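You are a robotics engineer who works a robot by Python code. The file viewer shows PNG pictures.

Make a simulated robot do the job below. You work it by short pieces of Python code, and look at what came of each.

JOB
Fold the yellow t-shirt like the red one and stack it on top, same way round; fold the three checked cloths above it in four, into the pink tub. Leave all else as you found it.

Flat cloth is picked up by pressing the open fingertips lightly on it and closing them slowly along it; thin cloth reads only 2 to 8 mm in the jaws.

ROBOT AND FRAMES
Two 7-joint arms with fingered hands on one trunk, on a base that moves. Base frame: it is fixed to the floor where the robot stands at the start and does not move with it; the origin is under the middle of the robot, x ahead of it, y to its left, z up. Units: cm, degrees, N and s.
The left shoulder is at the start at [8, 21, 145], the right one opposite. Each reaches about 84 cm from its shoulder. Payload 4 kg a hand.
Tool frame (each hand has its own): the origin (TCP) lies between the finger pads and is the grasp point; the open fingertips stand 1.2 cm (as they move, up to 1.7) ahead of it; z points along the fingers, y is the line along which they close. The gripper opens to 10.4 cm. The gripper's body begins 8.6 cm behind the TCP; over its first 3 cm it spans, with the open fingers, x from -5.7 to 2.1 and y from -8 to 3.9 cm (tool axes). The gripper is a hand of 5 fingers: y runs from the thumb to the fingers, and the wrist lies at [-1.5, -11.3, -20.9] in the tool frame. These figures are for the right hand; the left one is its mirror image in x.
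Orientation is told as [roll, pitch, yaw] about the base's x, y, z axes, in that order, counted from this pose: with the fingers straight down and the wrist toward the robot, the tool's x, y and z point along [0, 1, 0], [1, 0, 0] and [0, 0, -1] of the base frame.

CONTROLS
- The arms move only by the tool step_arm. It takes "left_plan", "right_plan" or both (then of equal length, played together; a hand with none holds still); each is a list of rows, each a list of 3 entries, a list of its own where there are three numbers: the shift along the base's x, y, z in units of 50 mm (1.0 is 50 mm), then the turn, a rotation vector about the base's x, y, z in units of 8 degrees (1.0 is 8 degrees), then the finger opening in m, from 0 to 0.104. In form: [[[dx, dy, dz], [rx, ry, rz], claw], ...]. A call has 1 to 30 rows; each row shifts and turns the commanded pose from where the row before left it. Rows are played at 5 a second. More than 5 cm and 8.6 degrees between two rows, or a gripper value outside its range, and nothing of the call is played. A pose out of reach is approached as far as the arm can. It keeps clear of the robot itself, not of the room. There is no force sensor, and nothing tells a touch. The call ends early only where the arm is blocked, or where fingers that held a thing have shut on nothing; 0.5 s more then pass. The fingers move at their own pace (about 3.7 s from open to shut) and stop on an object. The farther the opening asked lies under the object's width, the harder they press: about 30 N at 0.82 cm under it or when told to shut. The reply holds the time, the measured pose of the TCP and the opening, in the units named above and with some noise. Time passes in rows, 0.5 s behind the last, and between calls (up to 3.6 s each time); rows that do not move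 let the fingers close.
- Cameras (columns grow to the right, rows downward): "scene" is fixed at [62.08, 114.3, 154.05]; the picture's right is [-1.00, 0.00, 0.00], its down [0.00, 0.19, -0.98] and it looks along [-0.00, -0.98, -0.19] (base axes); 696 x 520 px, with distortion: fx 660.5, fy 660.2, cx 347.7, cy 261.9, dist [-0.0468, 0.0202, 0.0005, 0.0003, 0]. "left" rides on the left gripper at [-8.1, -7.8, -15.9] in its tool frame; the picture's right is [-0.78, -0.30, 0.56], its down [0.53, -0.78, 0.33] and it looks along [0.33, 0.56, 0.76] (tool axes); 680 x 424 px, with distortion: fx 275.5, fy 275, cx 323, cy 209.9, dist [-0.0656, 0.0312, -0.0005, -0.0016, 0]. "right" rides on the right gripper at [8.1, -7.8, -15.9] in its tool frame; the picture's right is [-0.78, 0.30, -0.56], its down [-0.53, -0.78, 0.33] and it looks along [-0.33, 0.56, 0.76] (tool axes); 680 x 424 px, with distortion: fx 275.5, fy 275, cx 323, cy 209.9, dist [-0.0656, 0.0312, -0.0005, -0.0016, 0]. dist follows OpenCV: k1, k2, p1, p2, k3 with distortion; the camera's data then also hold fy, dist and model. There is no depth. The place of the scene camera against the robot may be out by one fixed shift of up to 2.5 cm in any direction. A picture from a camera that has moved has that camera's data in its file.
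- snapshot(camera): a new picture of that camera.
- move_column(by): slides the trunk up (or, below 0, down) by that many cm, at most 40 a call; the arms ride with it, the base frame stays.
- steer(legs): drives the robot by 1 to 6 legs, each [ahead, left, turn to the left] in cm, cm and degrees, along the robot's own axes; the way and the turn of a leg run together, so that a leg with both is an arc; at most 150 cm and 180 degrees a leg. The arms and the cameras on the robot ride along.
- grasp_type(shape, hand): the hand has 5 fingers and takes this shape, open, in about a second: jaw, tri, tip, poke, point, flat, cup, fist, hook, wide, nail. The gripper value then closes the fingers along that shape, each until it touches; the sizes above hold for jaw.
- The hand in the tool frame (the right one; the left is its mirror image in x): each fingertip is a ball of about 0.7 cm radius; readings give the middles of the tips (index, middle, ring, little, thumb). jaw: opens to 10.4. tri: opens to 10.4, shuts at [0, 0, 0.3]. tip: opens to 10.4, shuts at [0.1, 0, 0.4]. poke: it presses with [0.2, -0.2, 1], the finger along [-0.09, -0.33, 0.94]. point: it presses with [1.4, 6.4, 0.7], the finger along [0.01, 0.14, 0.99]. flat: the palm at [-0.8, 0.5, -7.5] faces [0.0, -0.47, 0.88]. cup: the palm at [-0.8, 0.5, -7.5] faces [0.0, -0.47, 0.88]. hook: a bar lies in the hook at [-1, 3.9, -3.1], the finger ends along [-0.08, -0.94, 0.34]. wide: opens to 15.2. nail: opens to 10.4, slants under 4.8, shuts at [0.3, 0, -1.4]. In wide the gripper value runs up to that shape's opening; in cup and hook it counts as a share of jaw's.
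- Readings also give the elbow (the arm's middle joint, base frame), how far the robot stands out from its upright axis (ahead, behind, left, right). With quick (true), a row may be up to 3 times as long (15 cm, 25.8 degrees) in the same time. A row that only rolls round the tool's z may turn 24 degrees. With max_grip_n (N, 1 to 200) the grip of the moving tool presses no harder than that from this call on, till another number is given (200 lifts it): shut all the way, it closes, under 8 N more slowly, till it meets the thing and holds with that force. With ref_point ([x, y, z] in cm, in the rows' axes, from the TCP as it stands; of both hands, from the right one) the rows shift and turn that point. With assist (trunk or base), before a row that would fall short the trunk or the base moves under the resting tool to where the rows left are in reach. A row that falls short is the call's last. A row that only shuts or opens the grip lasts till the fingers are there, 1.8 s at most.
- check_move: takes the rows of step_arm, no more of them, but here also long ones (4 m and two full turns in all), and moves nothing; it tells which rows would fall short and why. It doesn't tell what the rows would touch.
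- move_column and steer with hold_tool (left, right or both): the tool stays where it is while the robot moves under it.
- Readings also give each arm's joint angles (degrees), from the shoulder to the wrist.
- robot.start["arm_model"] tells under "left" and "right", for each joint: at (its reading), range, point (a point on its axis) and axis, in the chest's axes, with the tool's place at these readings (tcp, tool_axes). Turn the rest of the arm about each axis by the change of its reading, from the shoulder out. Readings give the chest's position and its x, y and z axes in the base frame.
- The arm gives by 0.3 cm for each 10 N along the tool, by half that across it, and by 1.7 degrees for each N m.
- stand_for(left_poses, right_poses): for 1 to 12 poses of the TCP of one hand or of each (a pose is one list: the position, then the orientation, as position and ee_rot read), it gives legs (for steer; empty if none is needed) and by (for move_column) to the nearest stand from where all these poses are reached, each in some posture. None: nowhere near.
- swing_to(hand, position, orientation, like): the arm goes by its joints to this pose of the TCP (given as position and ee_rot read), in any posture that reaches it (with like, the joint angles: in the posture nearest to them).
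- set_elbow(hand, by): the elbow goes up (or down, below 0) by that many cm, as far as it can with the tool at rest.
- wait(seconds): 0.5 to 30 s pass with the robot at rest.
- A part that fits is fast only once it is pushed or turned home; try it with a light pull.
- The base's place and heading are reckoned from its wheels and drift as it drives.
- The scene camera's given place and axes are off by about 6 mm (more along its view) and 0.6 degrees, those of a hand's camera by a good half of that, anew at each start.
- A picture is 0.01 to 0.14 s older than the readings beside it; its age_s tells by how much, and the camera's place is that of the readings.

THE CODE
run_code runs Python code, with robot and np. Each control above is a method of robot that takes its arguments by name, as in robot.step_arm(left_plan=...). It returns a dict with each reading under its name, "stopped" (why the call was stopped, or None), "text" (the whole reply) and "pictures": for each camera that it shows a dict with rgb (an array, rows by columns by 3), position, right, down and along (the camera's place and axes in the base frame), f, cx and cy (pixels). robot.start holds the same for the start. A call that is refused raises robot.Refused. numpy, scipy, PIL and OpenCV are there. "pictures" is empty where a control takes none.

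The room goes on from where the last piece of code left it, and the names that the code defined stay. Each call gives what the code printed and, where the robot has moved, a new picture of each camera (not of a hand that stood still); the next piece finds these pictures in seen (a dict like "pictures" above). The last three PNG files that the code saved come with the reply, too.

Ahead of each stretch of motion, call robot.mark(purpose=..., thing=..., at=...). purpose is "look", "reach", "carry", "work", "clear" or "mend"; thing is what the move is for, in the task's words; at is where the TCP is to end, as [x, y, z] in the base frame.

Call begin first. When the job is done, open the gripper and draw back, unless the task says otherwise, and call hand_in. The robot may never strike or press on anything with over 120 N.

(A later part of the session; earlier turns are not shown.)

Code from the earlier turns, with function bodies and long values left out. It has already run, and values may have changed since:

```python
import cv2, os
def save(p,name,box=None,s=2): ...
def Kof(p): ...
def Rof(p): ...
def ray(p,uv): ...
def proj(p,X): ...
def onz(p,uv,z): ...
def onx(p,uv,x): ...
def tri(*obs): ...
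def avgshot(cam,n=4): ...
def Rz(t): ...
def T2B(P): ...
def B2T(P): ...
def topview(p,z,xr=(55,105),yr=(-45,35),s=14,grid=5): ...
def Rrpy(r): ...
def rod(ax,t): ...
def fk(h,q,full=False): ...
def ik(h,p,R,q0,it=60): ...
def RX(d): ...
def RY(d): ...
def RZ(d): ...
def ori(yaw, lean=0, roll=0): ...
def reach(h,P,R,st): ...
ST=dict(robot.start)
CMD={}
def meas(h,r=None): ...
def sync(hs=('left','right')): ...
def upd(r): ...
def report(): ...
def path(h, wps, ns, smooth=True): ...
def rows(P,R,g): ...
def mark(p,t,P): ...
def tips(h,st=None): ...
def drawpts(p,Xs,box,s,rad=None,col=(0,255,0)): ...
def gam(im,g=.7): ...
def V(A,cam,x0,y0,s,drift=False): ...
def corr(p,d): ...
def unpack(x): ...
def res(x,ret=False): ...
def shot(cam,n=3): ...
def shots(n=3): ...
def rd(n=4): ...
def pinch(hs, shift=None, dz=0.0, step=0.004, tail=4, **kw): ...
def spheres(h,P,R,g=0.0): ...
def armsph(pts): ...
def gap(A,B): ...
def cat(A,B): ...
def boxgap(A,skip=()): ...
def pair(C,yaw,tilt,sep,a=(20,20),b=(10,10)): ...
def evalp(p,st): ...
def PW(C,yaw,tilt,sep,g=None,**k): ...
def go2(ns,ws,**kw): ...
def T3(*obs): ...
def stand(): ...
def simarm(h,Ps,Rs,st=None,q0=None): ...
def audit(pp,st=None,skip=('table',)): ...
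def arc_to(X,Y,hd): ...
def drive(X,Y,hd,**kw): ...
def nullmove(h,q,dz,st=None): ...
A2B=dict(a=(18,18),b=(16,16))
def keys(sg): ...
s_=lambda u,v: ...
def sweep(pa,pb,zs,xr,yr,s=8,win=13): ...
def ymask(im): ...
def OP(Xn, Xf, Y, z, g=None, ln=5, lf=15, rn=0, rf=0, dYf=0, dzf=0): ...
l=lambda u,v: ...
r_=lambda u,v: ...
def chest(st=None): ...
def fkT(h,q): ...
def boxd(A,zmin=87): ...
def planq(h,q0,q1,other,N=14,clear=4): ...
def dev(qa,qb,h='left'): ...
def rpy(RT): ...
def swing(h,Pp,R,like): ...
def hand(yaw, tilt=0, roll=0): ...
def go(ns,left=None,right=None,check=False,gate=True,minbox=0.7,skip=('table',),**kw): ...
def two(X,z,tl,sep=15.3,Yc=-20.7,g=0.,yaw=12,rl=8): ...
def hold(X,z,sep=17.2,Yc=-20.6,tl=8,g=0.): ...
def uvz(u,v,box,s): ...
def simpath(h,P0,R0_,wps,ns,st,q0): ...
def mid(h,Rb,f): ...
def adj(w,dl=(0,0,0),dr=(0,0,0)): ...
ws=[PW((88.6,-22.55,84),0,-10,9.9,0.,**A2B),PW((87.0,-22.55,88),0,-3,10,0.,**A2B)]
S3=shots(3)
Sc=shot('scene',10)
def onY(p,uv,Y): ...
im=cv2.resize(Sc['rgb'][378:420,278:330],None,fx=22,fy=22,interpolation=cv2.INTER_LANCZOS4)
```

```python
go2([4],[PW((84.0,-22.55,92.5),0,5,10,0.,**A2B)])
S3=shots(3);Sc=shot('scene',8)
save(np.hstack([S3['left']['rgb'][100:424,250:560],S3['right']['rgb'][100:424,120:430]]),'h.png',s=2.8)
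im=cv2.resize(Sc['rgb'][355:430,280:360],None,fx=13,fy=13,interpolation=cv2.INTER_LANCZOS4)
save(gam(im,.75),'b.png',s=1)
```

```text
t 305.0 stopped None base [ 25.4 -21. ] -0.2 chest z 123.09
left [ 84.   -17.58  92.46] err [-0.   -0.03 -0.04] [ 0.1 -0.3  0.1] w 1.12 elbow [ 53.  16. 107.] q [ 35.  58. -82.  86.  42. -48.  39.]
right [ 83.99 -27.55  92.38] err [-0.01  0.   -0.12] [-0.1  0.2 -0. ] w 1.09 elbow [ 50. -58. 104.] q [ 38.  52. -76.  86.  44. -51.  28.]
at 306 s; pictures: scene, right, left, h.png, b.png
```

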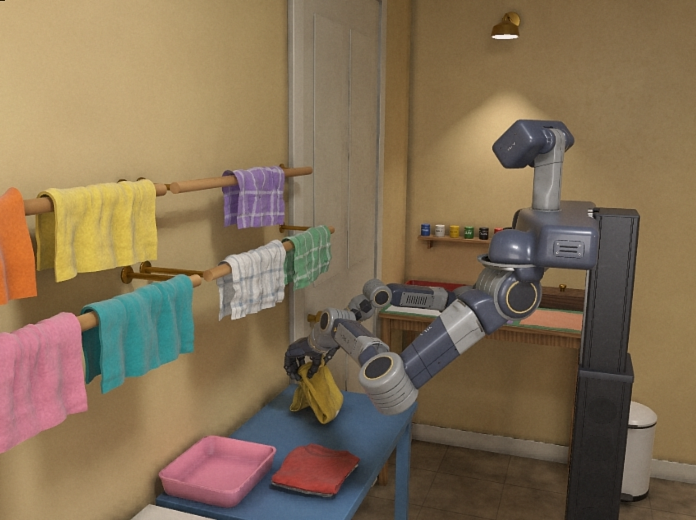

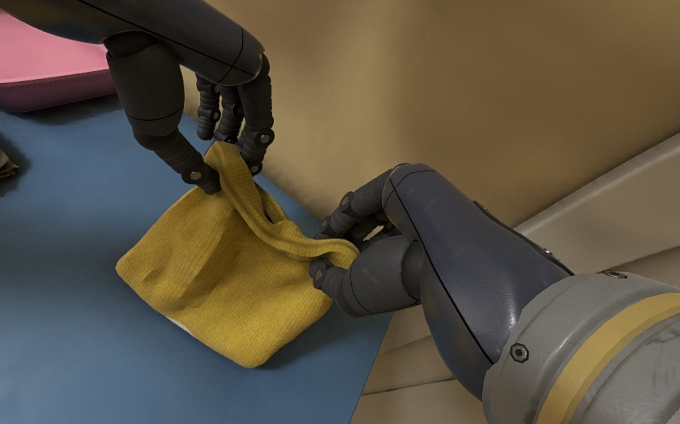

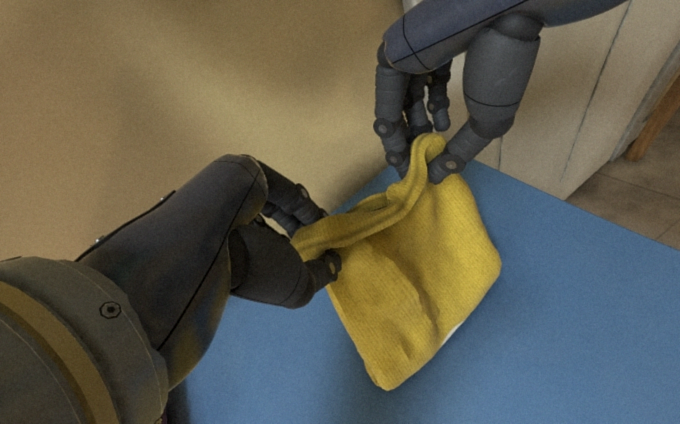

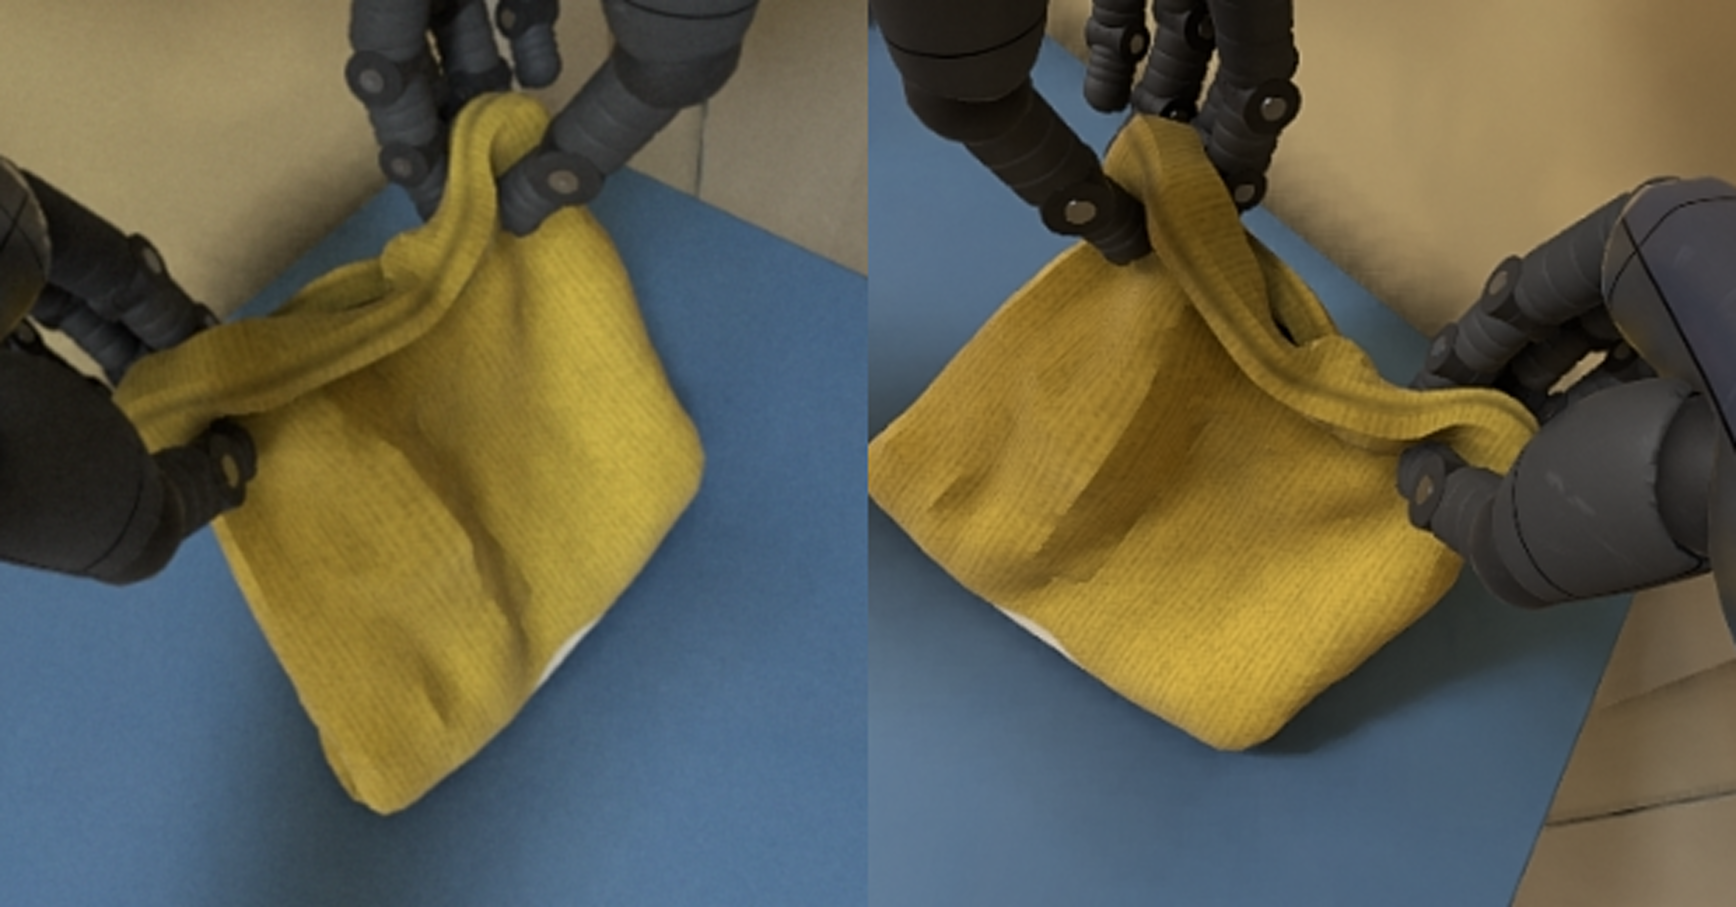

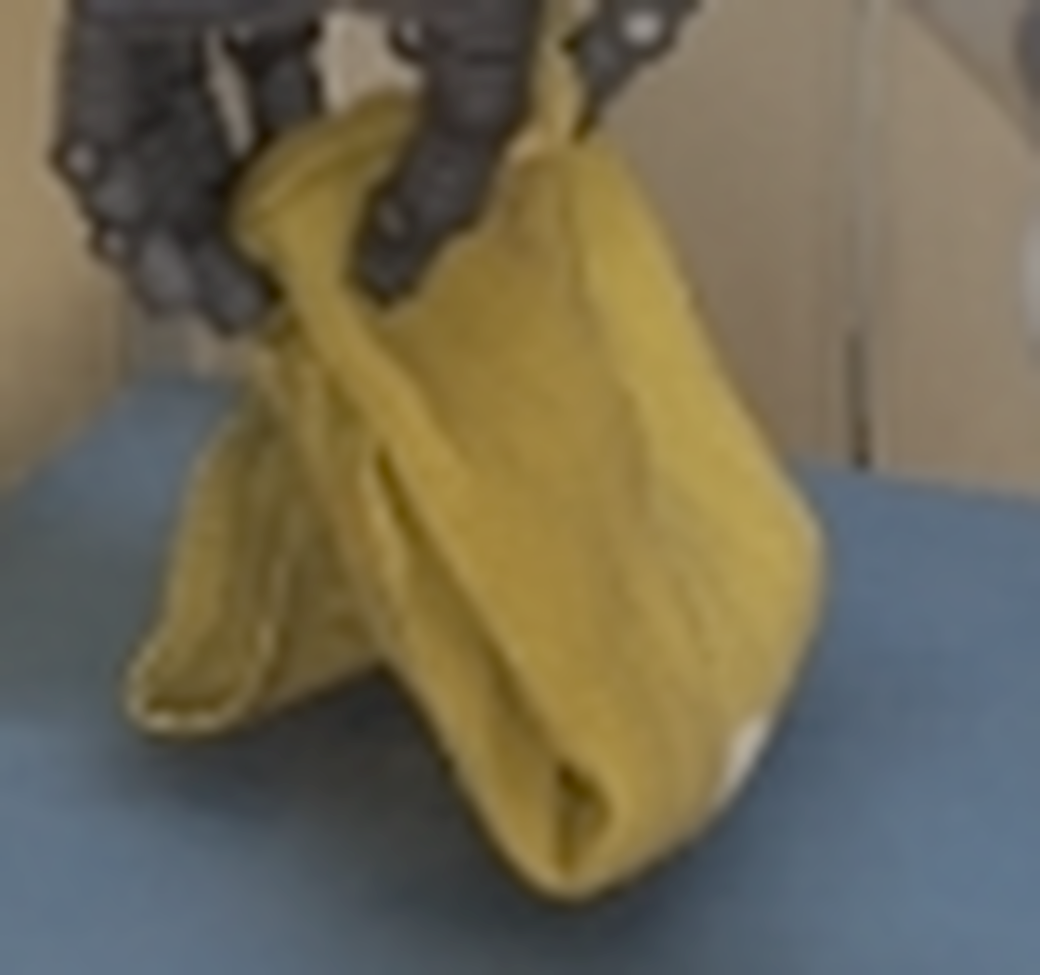

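```python
mark('mend','yellow t-shirt',(88.5,-22.5,82.5))
ws=[PW((87.0,-22.55,88),0,-3,10,0.,**A2B),adj(PW((88.6,-22.55,84.3),0,-10,10,0.,**A2B),dr=(-.8,0,0)),adj(PW((88.9,-22.55,82.3),0,-13,10,0.,**A2B),dr=(-1.8,0,.6))]
go2([4,3,3],ws)
ws=[adj(PW((88.9,-22.55,82.3),0,-13,10,.02,**A2B),dr=(-1.5,0,.6)),adj(PW((89.2,-22.55,82.5),0,-13,10,.046,**A2B),dr=(-.6,0,.6)),PW((90.0,-22.55,86),0,-13,9.5,.052,**A2B)]
go2([2,5,3],ws)
S3=shots(3);Sc=shot('scene',8)
save(np.hstack([S3['left']['rgb'][100:424,250:600],S3['right']['rgb'][100:424,60:410]]),'h.png',s=2.5)
save(gam(cv2.resize(Sc['rgb'][375:435,262:362],None,fx=12,fy=12,interpolation=cv2.INTER_LANCZOS4),.75),'b.png',s=1)
save(np.hstack([topview(S3[h],82,xr=(72,97),yr=(-35,-10),s=30) for h in ('left','right')]),'t.png',s=1)
```

```text
t 308.2 stopped None base [ 25.4 -21. ] -0.2 chest z 123.23
left [ 88.89 -17.6   82.36] err [-0.01 -0.05  0.06] [ 0.2 -0.1  0. ] w 1.12 elbow [ 58.   9. 108.] q [ 15.  60. -75.  45.  71. -46.  13.]
right [ 87.13 -27.46  82.8 ] err [ 0.03  0.09 -0.1 ] [ 0.3  0.1 -0.1] w 1.07 elbow [ 55. -53. 106.] q [ 22.  56. -71.  53.  65. -51.  12.]
t 311.3 stopped None base [ 25.4 -21. ] -0.2 chest z 123.16
left [ 89.97 -17.84  85.87] err [-0.03 -0.04 -0.13] [ 0.3 -0.  -0. ] w 5.12 elbow [ 58.   9. 110.] q [ 15.  64. -74.  46.  71. -50.  14.]
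right [ 90.01 -27.22  85.93] err [ 0.01  0.08 -0.07] [ 0.2  0.  -0.1] w 5.02 elbow [ 57. -52. 108.] q [ 18.  62. -69.  47.  70. -53.  10.]
at 311 s; pictures: scene, right, left, h.png, b.png, t.png
```

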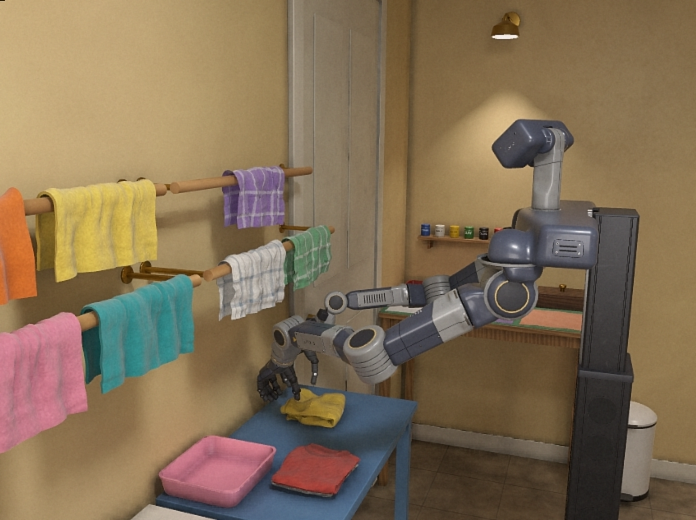

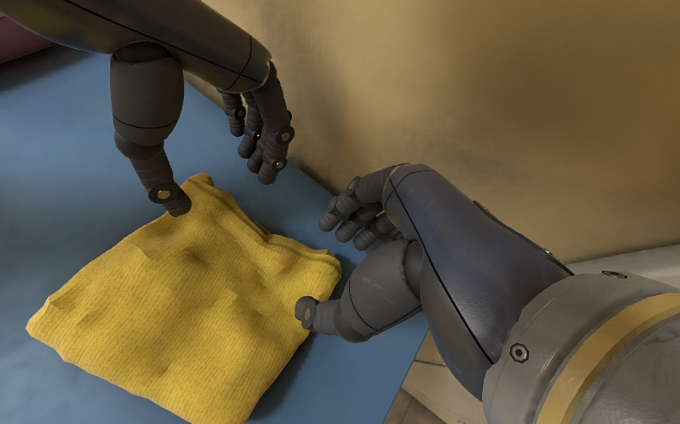

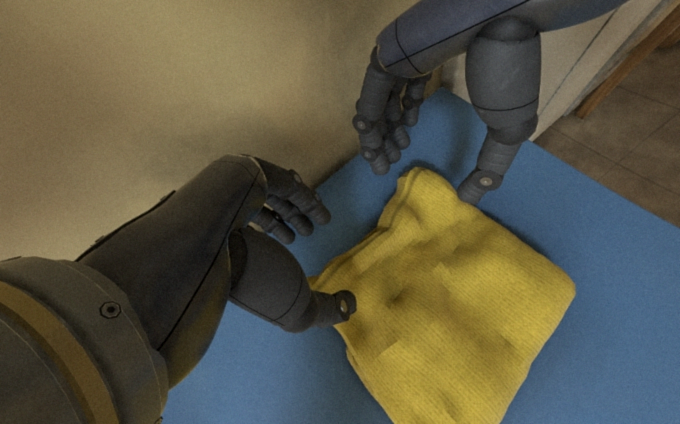

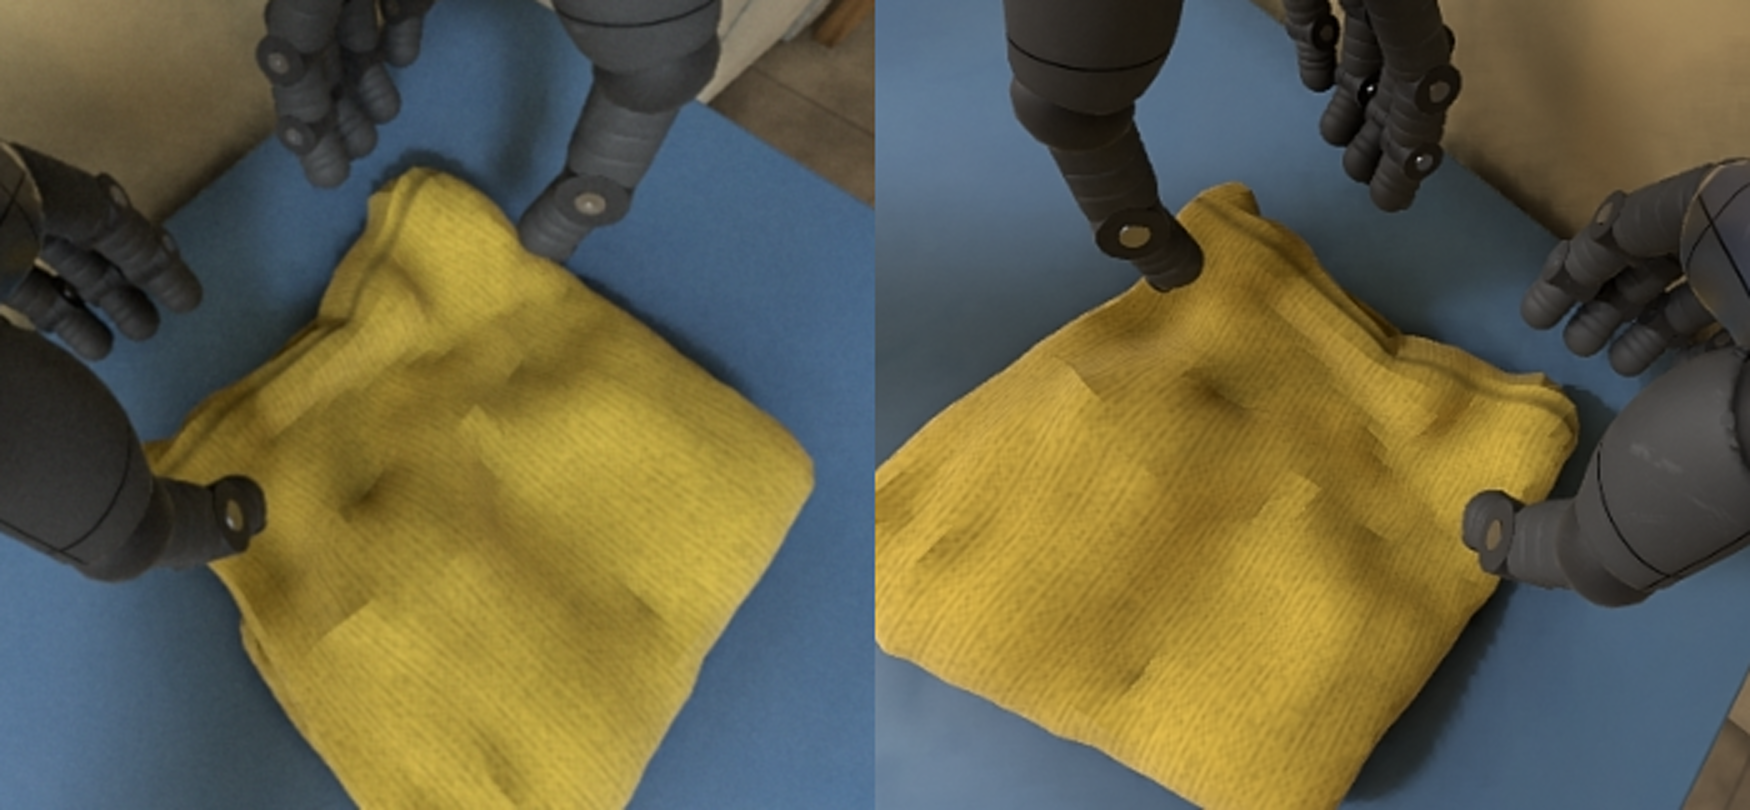

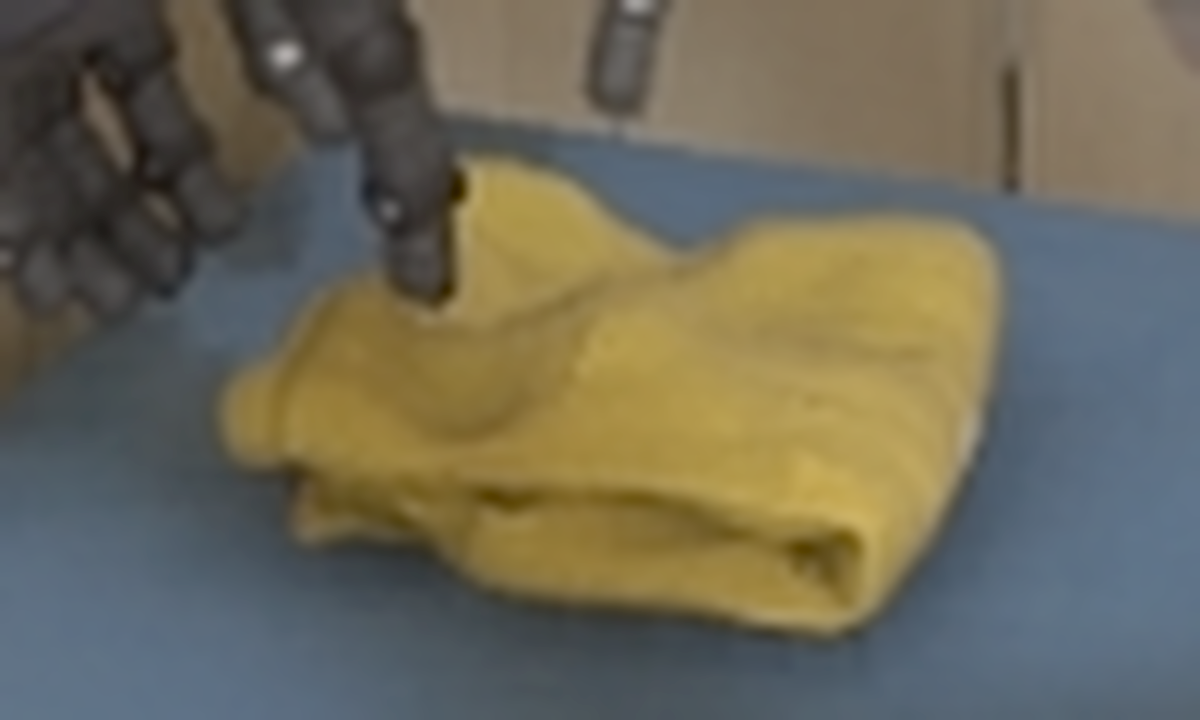

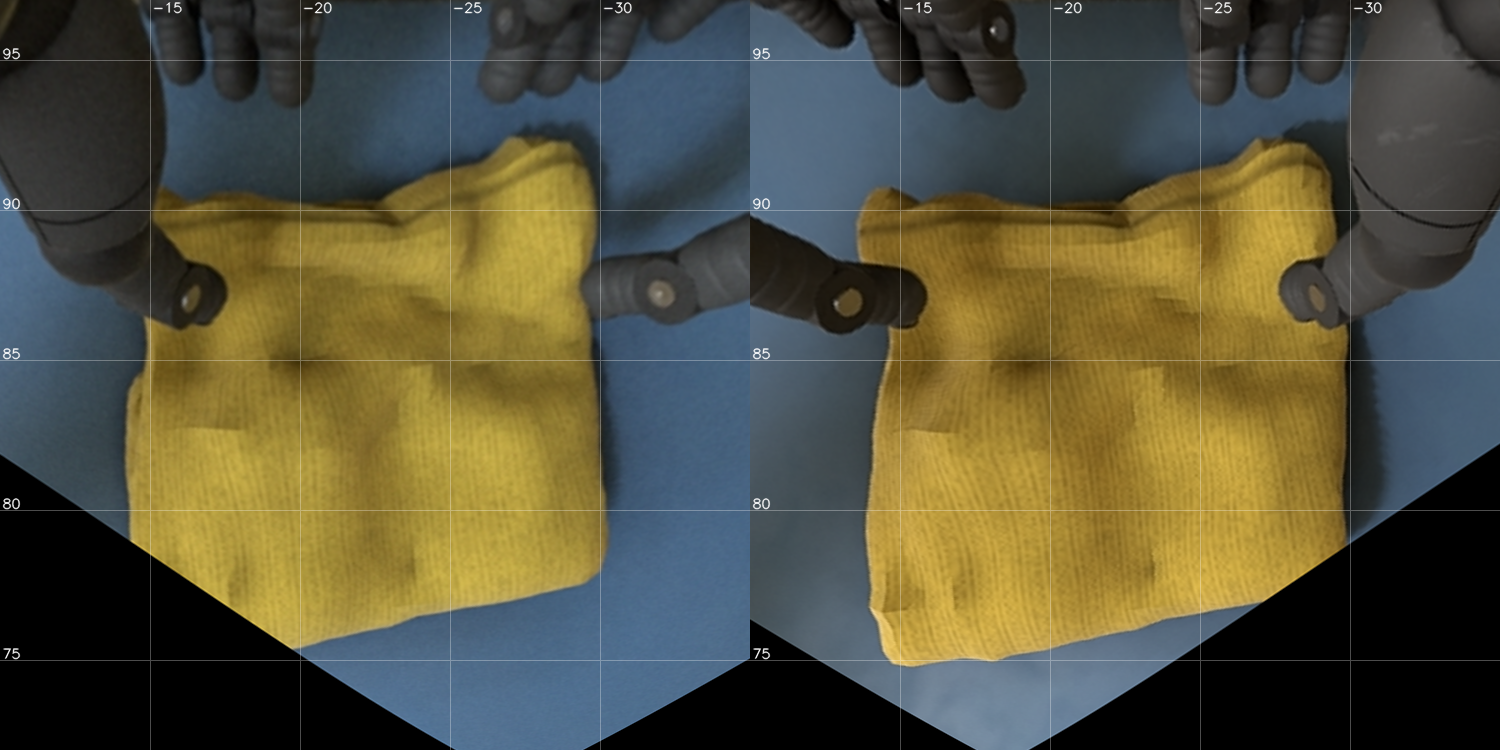

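```python
print([B2T(onz(Sc,uvz(*uv,(262,375),12),z)).round(1) for uv,z in [((298,535),80.2),((298,535),80.8),((420,540),80.1),((480,590),80.1),((830,630),80.1)]])
def scoop(h,thumb,yaw,gs,dzt=1.3,tmin=-27,zf=80.75,adv=.6,k=None):
    k=k or A2B;s=1 if h=='right' else -1;out=[]
    for i,g in enumerate(gs):
        ft=np.array([-1.1*s,g/2+.75,.38]);th=np.array([0,-(g/2+.75),.25])
        best=min(np.arange(tmin,10,.25),key=lambda t:abs((pair((0,0,0),yaw,t,10,**k)[h][1]@(th-ft))[2]-dzt))
        R=pair((0,0,0),yaw,best,10,**k)[h][1]
        P=np.array([thumb[0],thumb[1],0.])+RZ(yaw)@[adv*i/(len(gs)-1),0,0]-R@th;P[2]=zf+dzt-(R@th)[2]
        out.append((P,R,g/100,best,P+R@ft))
    return out
gs=np.linspace(5.6,1.4,12)
SL=scoop('left',(85.2,-16.6),0,gs);SR=scoop('right',(85.9,-27.6),0,gs)
for a,b in list(zip(SL,SR))[::2]+[(SL[-1],SR[-1])]: print(a[0].round(1),a[3],a[4].round(1),b[0].round(1),b[4].round(1),evalp({'left':a[:2],'right':b[:2]},stand()))
```

```text
[array([ 89.4, -15.1,  80.2]), array([ 88.9, -13.9,  80.8]), array([ 87. , -16. ,  80.1]), array([ 84.7, -14.2,  80.1]), array([ 77.1, -15.1,  80.1])]
[ 88.6 -17.6  81.9] -12.0 [ 92.2 -17.7  80.8] [ 89.3 -26.6  81.9] [ 92.9 -26.5  80.8] (44, 41, np.float64(2.6), (np.float64(3.5), 'wall'))
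[ 88.4 -17.5  81.9] -13.0 [ 91.5 -17.5  80.7] [ 89.1 -26.7  81.9] [ 92.2 -26.7  80.7] (44, 41, np.float64(2.8), (np.float64(3.7), 'wall'))
[ 88.1 -17.4  81.9] -14.0 [ 90.9 -17.3  80.7] [ 88.8 -26.8  81.9] [ 91.6 -26.9  80.7] (44, 41, np.float64(3.0), (np.float64(3.9), 'wall'))
[ 87.9 -17.2  81.9] -15.25 [ 90.3 -17.1  80.8] [ 88.6 -27.   81.9] [ 91.  -27.1  80.8] (43, 40, np.float64(3.3), (np.float64(4.0), 'wall'))
[ 87.6 -17.1  81.9] -17.25 [ 89.6 -16.8  80.7] [ 88.3 -27.1  81.9] [ 90.3 -27.4  80.7] (41, 39, np.float64(3.5), (np.float64(4.2), 'wall'))
[ 87.3 -17.   81.9] -19.75 [ 89.  -16.6  80.8] [ 88.  -27.2  81.9] [ 89.7 -27.6  80.8] (39, 36, np.float64(3.7), (np.float64(4.3), 'wall'))
[ 87.2 -17.   81.9] -21.75 [ 88.6 -16.5  80.7] [ 87.9 -27.2  81.9] [ 89.3 -27.7  80.7] (37, 34, np.float64(3.8), (np.float64(4.3), 'wall'))
at 311 s; pictures: none, as the robot has not moved
```

```python
gs=np.linspace(5.8,1.4,12)
SL=scoop('left',(84.8,-16.5),0,gs,adv=.2,zf=80.7);SR=scoop('right',(85.8,-27.5),0,gs,adv=.2,dzt=1.15,zf=80.7)
up=lambda s,dz:(s[0]+[.1,0,dz],s[1],s[2])
go([2,3],left=[up(SL[0],3.2),SL[0][:3]],right=[up(SR[0],3.6),SR[0][:3]])
wl=[s[:3] for s in SL[1:]]+[(SL[-1][0]+[-.5,0,.15],SL[-1][1],0.),(SL[-1][0]+[-.5,0,.15],SL[-1][1],0.)]
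wr=[s[:3] for s in SR[1:]]+[(SR[-1][0]+[-.5,0,.15],SR[-1][1],0.),(SR[-1][0]+[-.5,0,.15],SR[-1][1],0.)]
go([1]*11+[3,3],left=wl,right=wr,max_grip_n=18,smooth=False)
for h in ('left','right'): print(B2T(tips(h)).round(2))
S3=shots(3);Sc=shot('scene',8)
save(np.hstack([S3['left']['rgb'][100:424,250:600],S3['right']['rgb'][100:424,60:410]]),'h.png',s=2.5)
save(gam(cv2.resize(Sc['rgb'][375:435,262:362],None,fx=12,fy=12,interpolation=cv2.INTER_LANCZOS4),.75),'b.png',s=1)
```

```text
t 312.8 stopped None base [ 25.4 -21. ] -0.2 chest z 123.12
left [ 88.39 -17.54  82.08] err [ 0.08 -0.02  0.26] [ 0.1 -0.5 -0. ] w 5.77 elbow [ 57.   9. 107.] q [ 17.  59. -76.  48.  69. -45.  14.]
right [ 89.37 -26.42  82.01] err [0.05 0.07 0.27] [ 0.2 -0.5 -0.1] w 5.67 elbow [ 56. -51. 106.] q [ 17.  57. -69.  46.  67. -46.   8.]
t 317.6 stopped None base [ 25.4 -21. ] -0.2 chest z 123.11
left [ 85.99 -16.97  82.03] err [ 0.08 -0.11  0.05] [ 0.2 -0.2 -0.1] w 1.04 elbow [ 58.   9. 108.] q [ 16.  61. -74.  45.  74. -55.  13.]
right [ 86.98 -27.15  81.92] err [ 0.06 -0.01  0.02] [ 0.2 -0.1  0.2] w 1.04 elbow [ 56. -52. 107.] q [ 18.  58. -70.  45.  71. -54.   9.]
[[ 86.99 -18.18  81.57]
 [ 87.42 -16.47  81.01]
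 [ 87.39 -14.72  80.74]
 [ 88.27 -13.12  81.31]
 [ 85.18 -16.97  82.06]]
[[ 87.9  -26.13  81.63]
 [ 88.32 -27.74  80.98]
 [ 88.2  -29.39  80.81]
 [ 89.17 -31.1   81.33]
 [ 86.78 -27.12  82.16]]
at 318 s; pictures: scene, right, left, h.png, b.png
```

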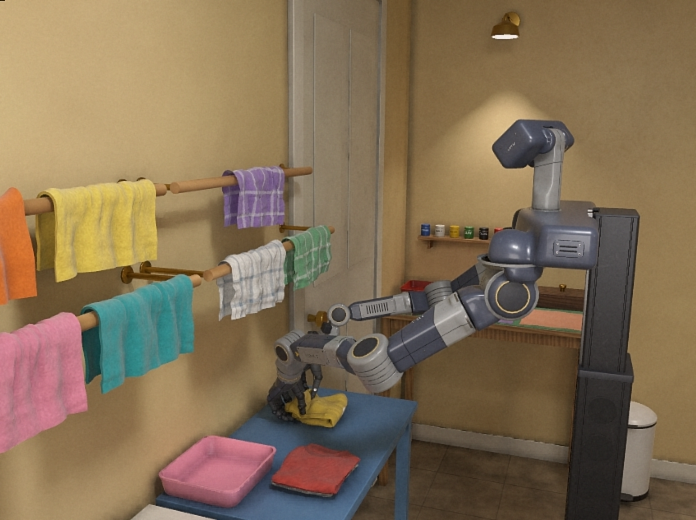

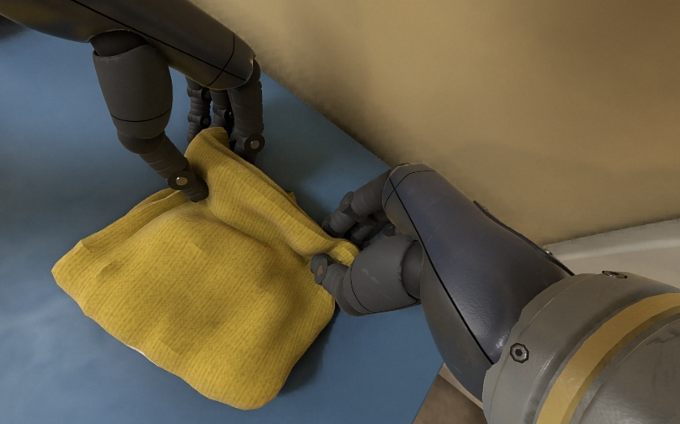

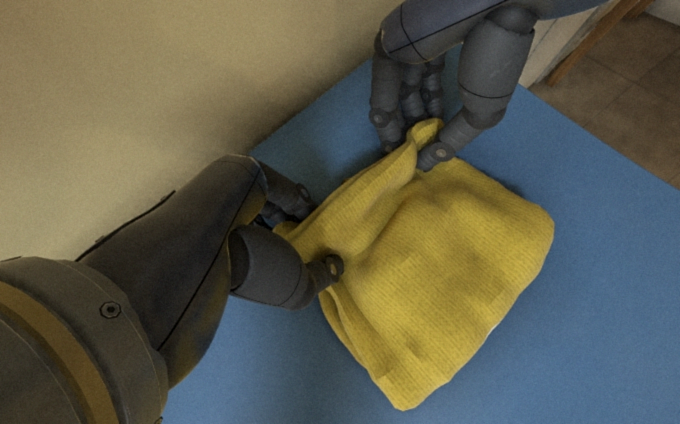

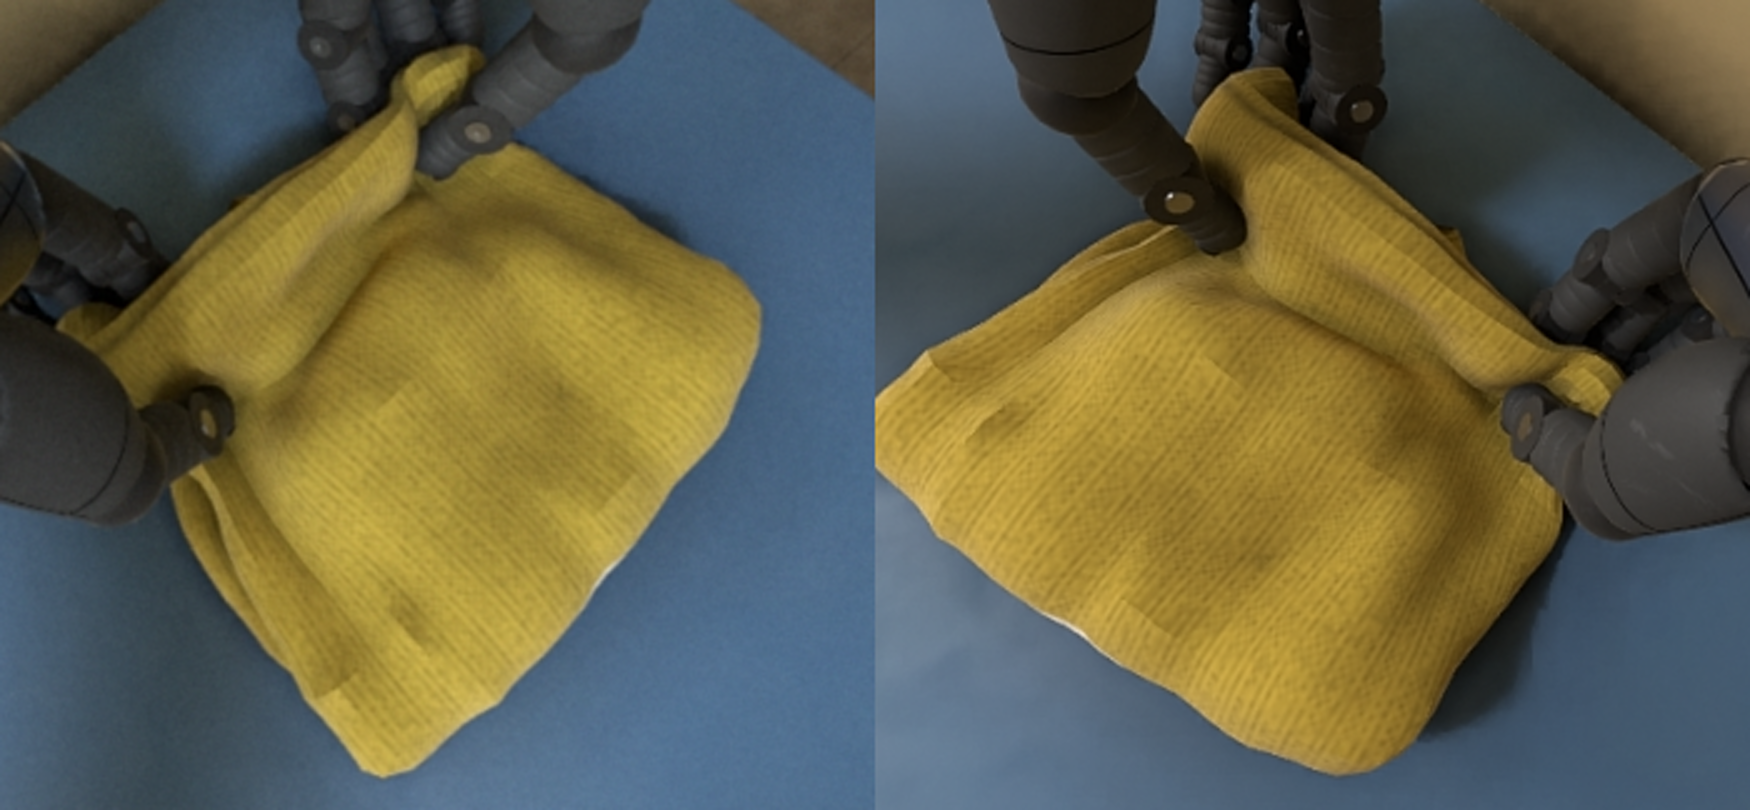

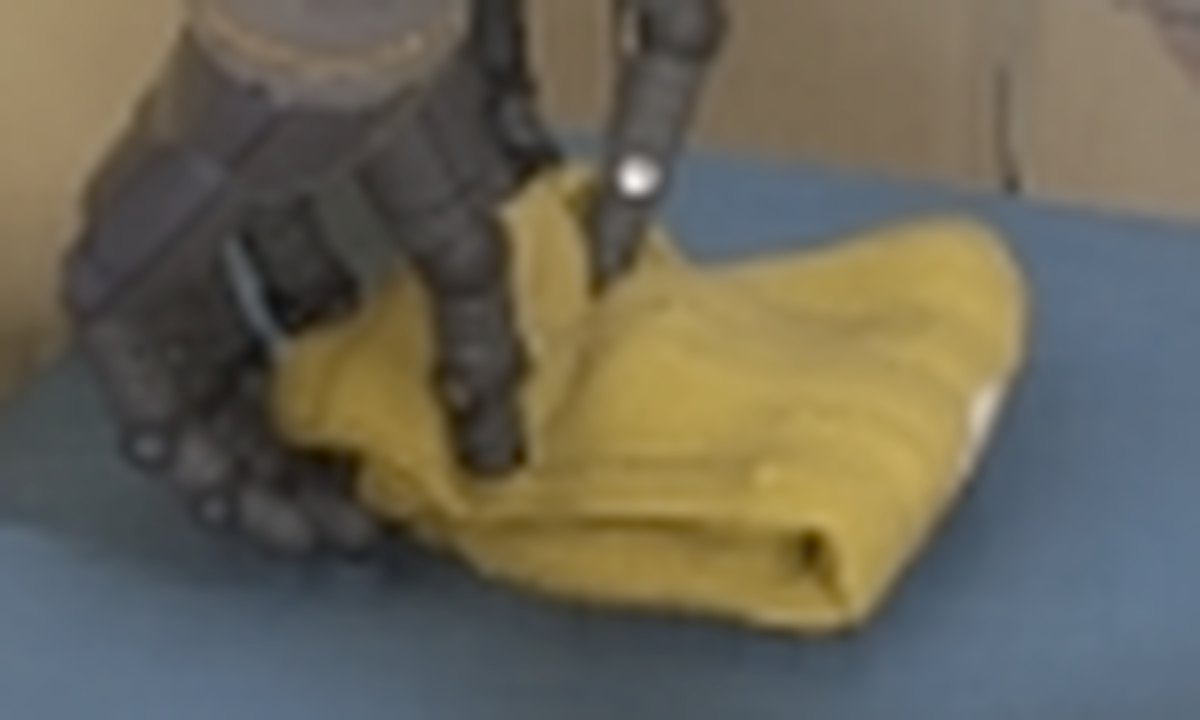

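```python
mark('carry','yellow t-shirt',(71,3,85))
ws=[adj(PW((86.0,-22.1,84.5),0,-15,10.2,0.,**A2B),dl=(-.4,0,0),dr=(.4,0,0)),adj(PW((83.5,-22.2,89.8),0,-2,10.3,0.,**A2B),dl=(-.2,0,0),dr=(.2,0,0))]
go2([3,4],ws)
S3=shots(3);Sc=shot('scene',8)
save(np.hstack([S3['left']['rgb'][100:424,250:600],S3['right']['rgb'][100:424,60:410]]),'h.png',s=2.5)
save(gam(cv2.resize(Sc['rgb'][360:435,275:365],None,fx=12,fy=12,interpolation=cv2.INTER_LANCZOS4),.75),'b.png',s=1)
```

```text
t 319.7 stopped None base [ 25.4 -21. ] -0.2 chest z 123.17
left [ 83.36 -17.15  89.68] err [ 0.06 -0.1  -0.12] [0.1 0.2 0.2] w 0.73 elbow [ 53.  16. 108.] q [ 33.  59. -83.  80.  50. -49.  36.]
right [ 83.74 -27.26  89.77] err [ 0.04  0.09 -0.03] [ 0.2  0.5 -0.2] w 0.75 elbow [ 52. -58. 106.] q [ 36.  55. -77.  80.  51. -52.  27.]
at 326 s; pictures: scene, right, left, h.png, b.png
```

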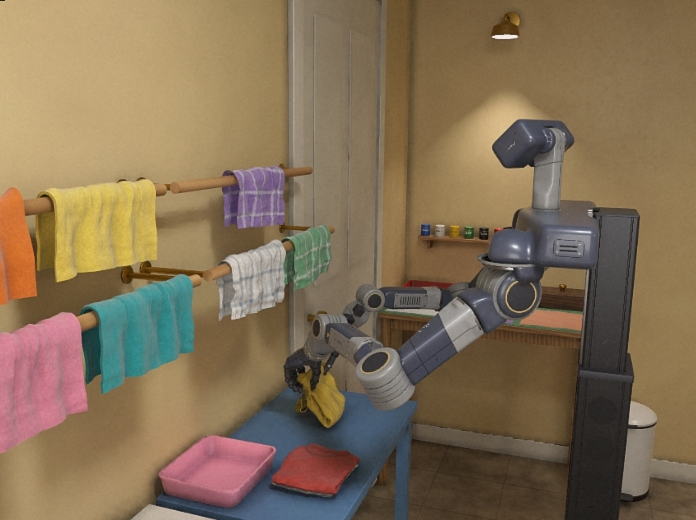

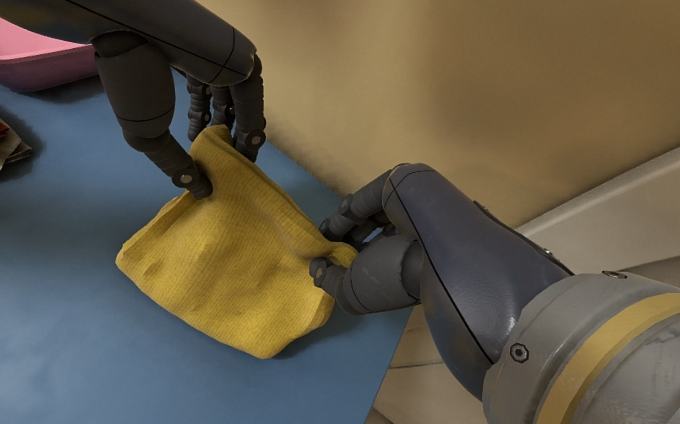

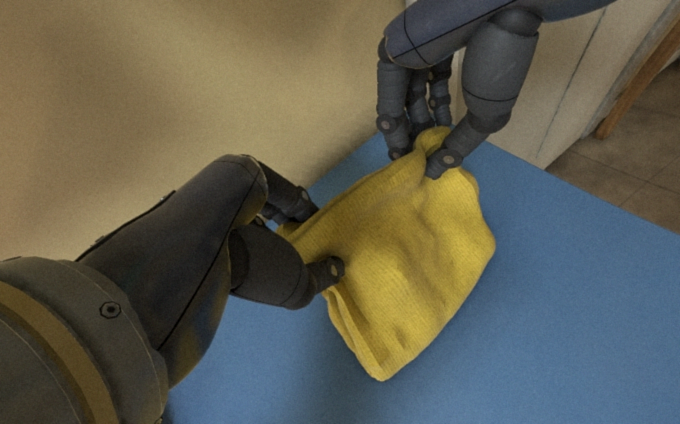

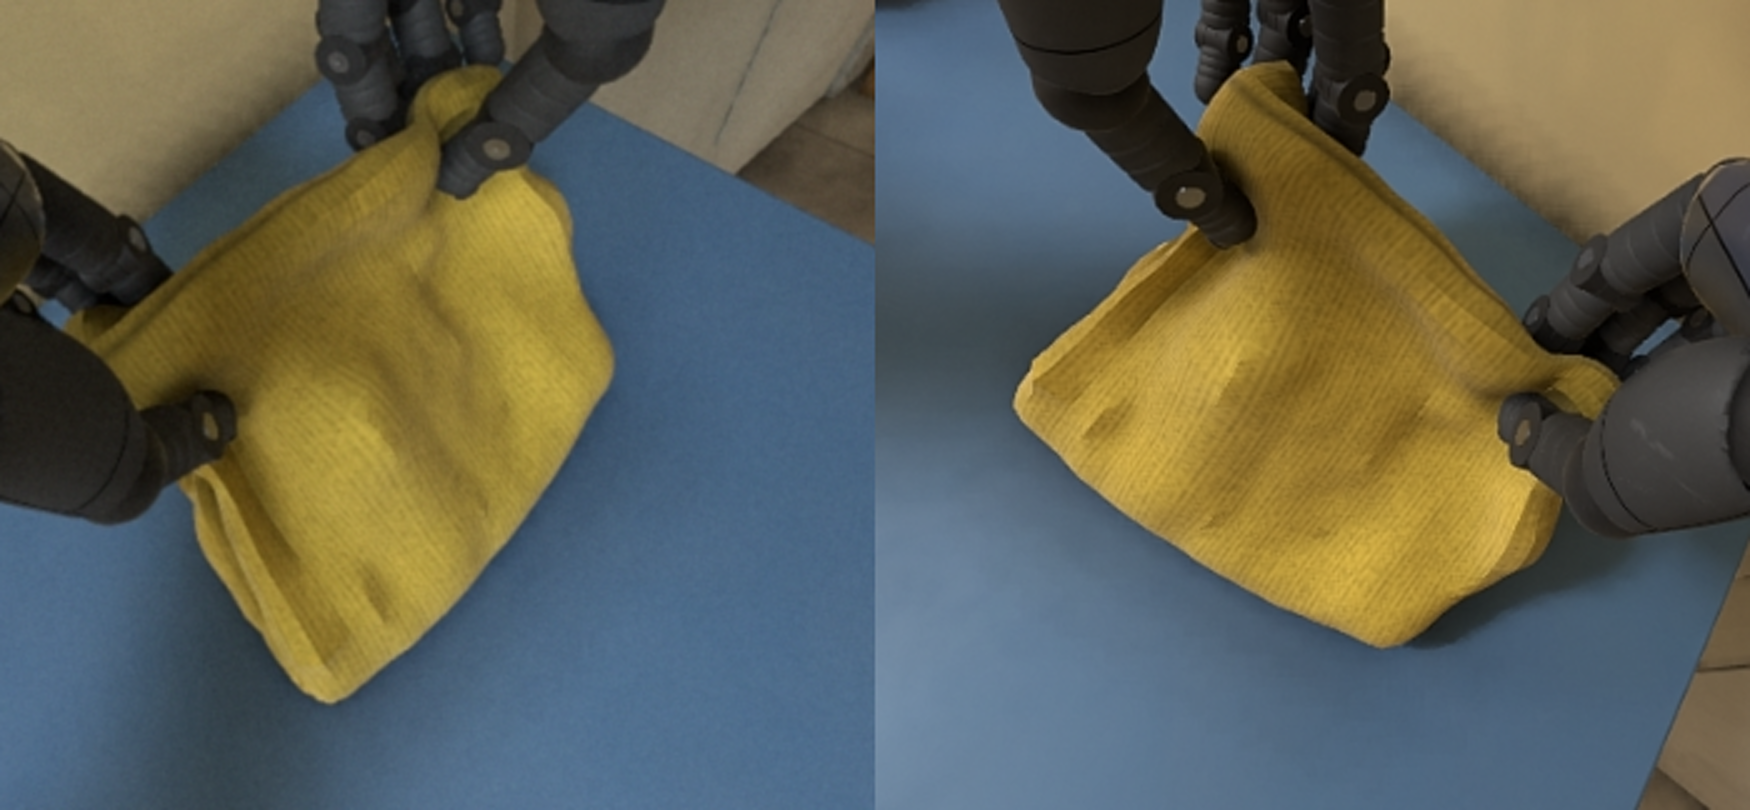

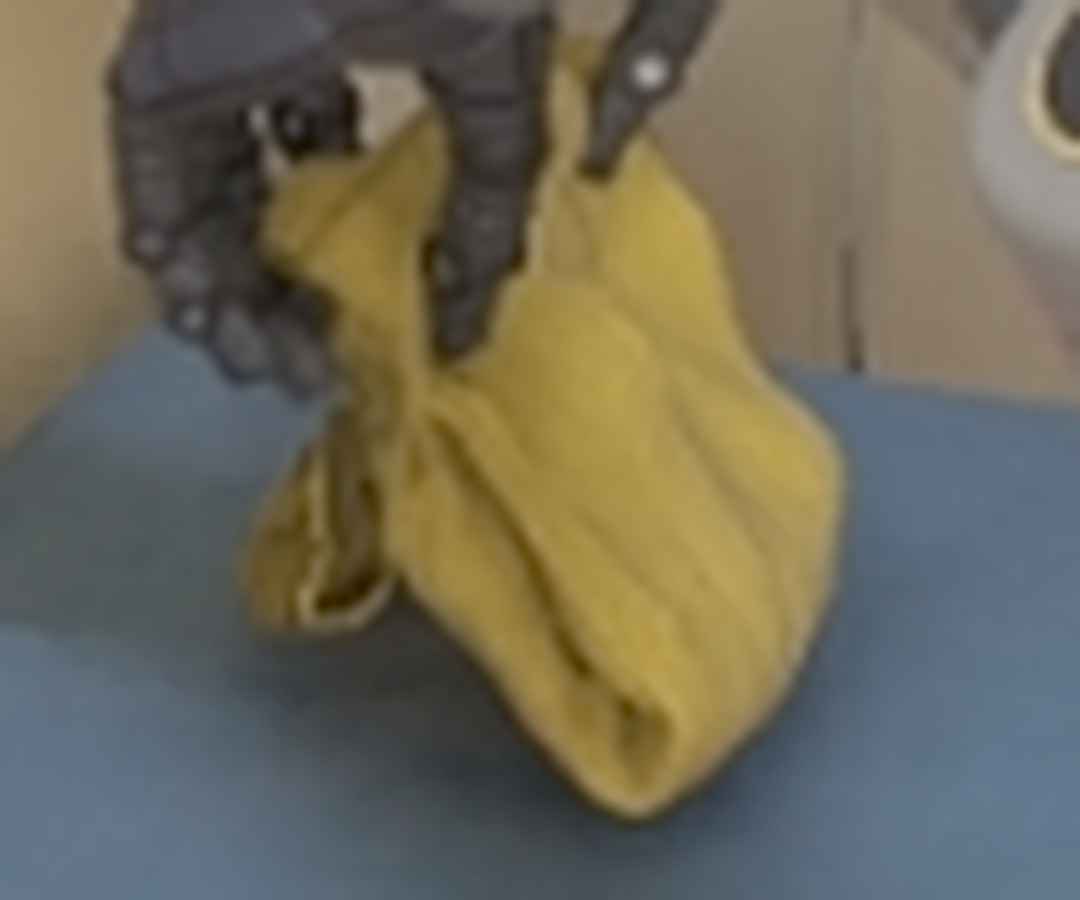

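```python
mark('mend','yellow t-shirt',(86.5,-22.2,83))
ws=[adj(PW((86.0,-22.1,85),0,-12,10.2,0.,**A2B),dl=(-.2,0,0),dr=(.2,0,0)),adj(PW((86.8,-22.1,82.5),0,-15,10.2,0.,**A2B),dl=(-.2,0,0),dr=(.2,0,.9))]
go2([4,3],ws)
P=CMD['left'][0]
go([3,3,5],left=[(P,None,.022),(P+[1.1,0,2.0],None,.022),(P+[1.1,0,2.0],None,0.)],max_grip_n=12,smooth=False)
print(ST['left_fingertips'])
S3=shots(3);Sc=shot('scene',8)
save(np.hstack([S3['left']['rgb'][100:424,250:600],S3['right']['rgb'][100:424,60:410]]),'h.png',s=2.5)
save(gam(cv2.resize(Sc['rgb'][360:435,265:365],None,fx=12,fy=12,interpolation=cv2.INTER_LANCZOS4),.75),'b.png',s=1)
```

```text
t 327.9 stopped None base [ 25.4 -21. ] -0.2 chest z 123.17
left [ 86.63 -17.09  82.5 ] err [ 0.03 -0.09  0.  ] [ 0.3  0.1 -0.1] w 0.7 elbow [ 57.  10. 108.] q [ 19.  60. -79.  51.  71. -48.  17.]
right [ 86.99 -27.19  83.39] err [-0.01  0.01 -0.01] [ 0.1 -0.2  0.1] w 0.75 elbow [ 56. -53. 107.] q [ 21.  58. -72.  52.  67. -52.  12.]
t 332.4 stopped None base [ 25.4 -21. ] -0.2 chest z 123.17
left [ 87.75 -17.1   84.39] err [ 0.05 -0.1  -0.11] [ 0.3  0.1 -0.1] w 1.09 elbow [ 58.  10. 109.] q [ 18.  62. -77.  50.  72. -50.  16.]
right [ 87.01 -27.2   83.39] err [ 0.01 -0.   -0.01] [ 0.1 -0.2  0.1] w 0.75 elbow [ 56. -53. 107.] q [ 22.  58. -72.  52.  67. -52.  12.]
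[[-0.61, 1.19, 0.24], [1.29, 1.15, 0.32], [2.78, 0.97, 0.02], [4.32, 1.14, -1.2], [-0.13, -0.74, 0.09]]
at 332 s; pictures: scene, right, left, h.png, b.png
```

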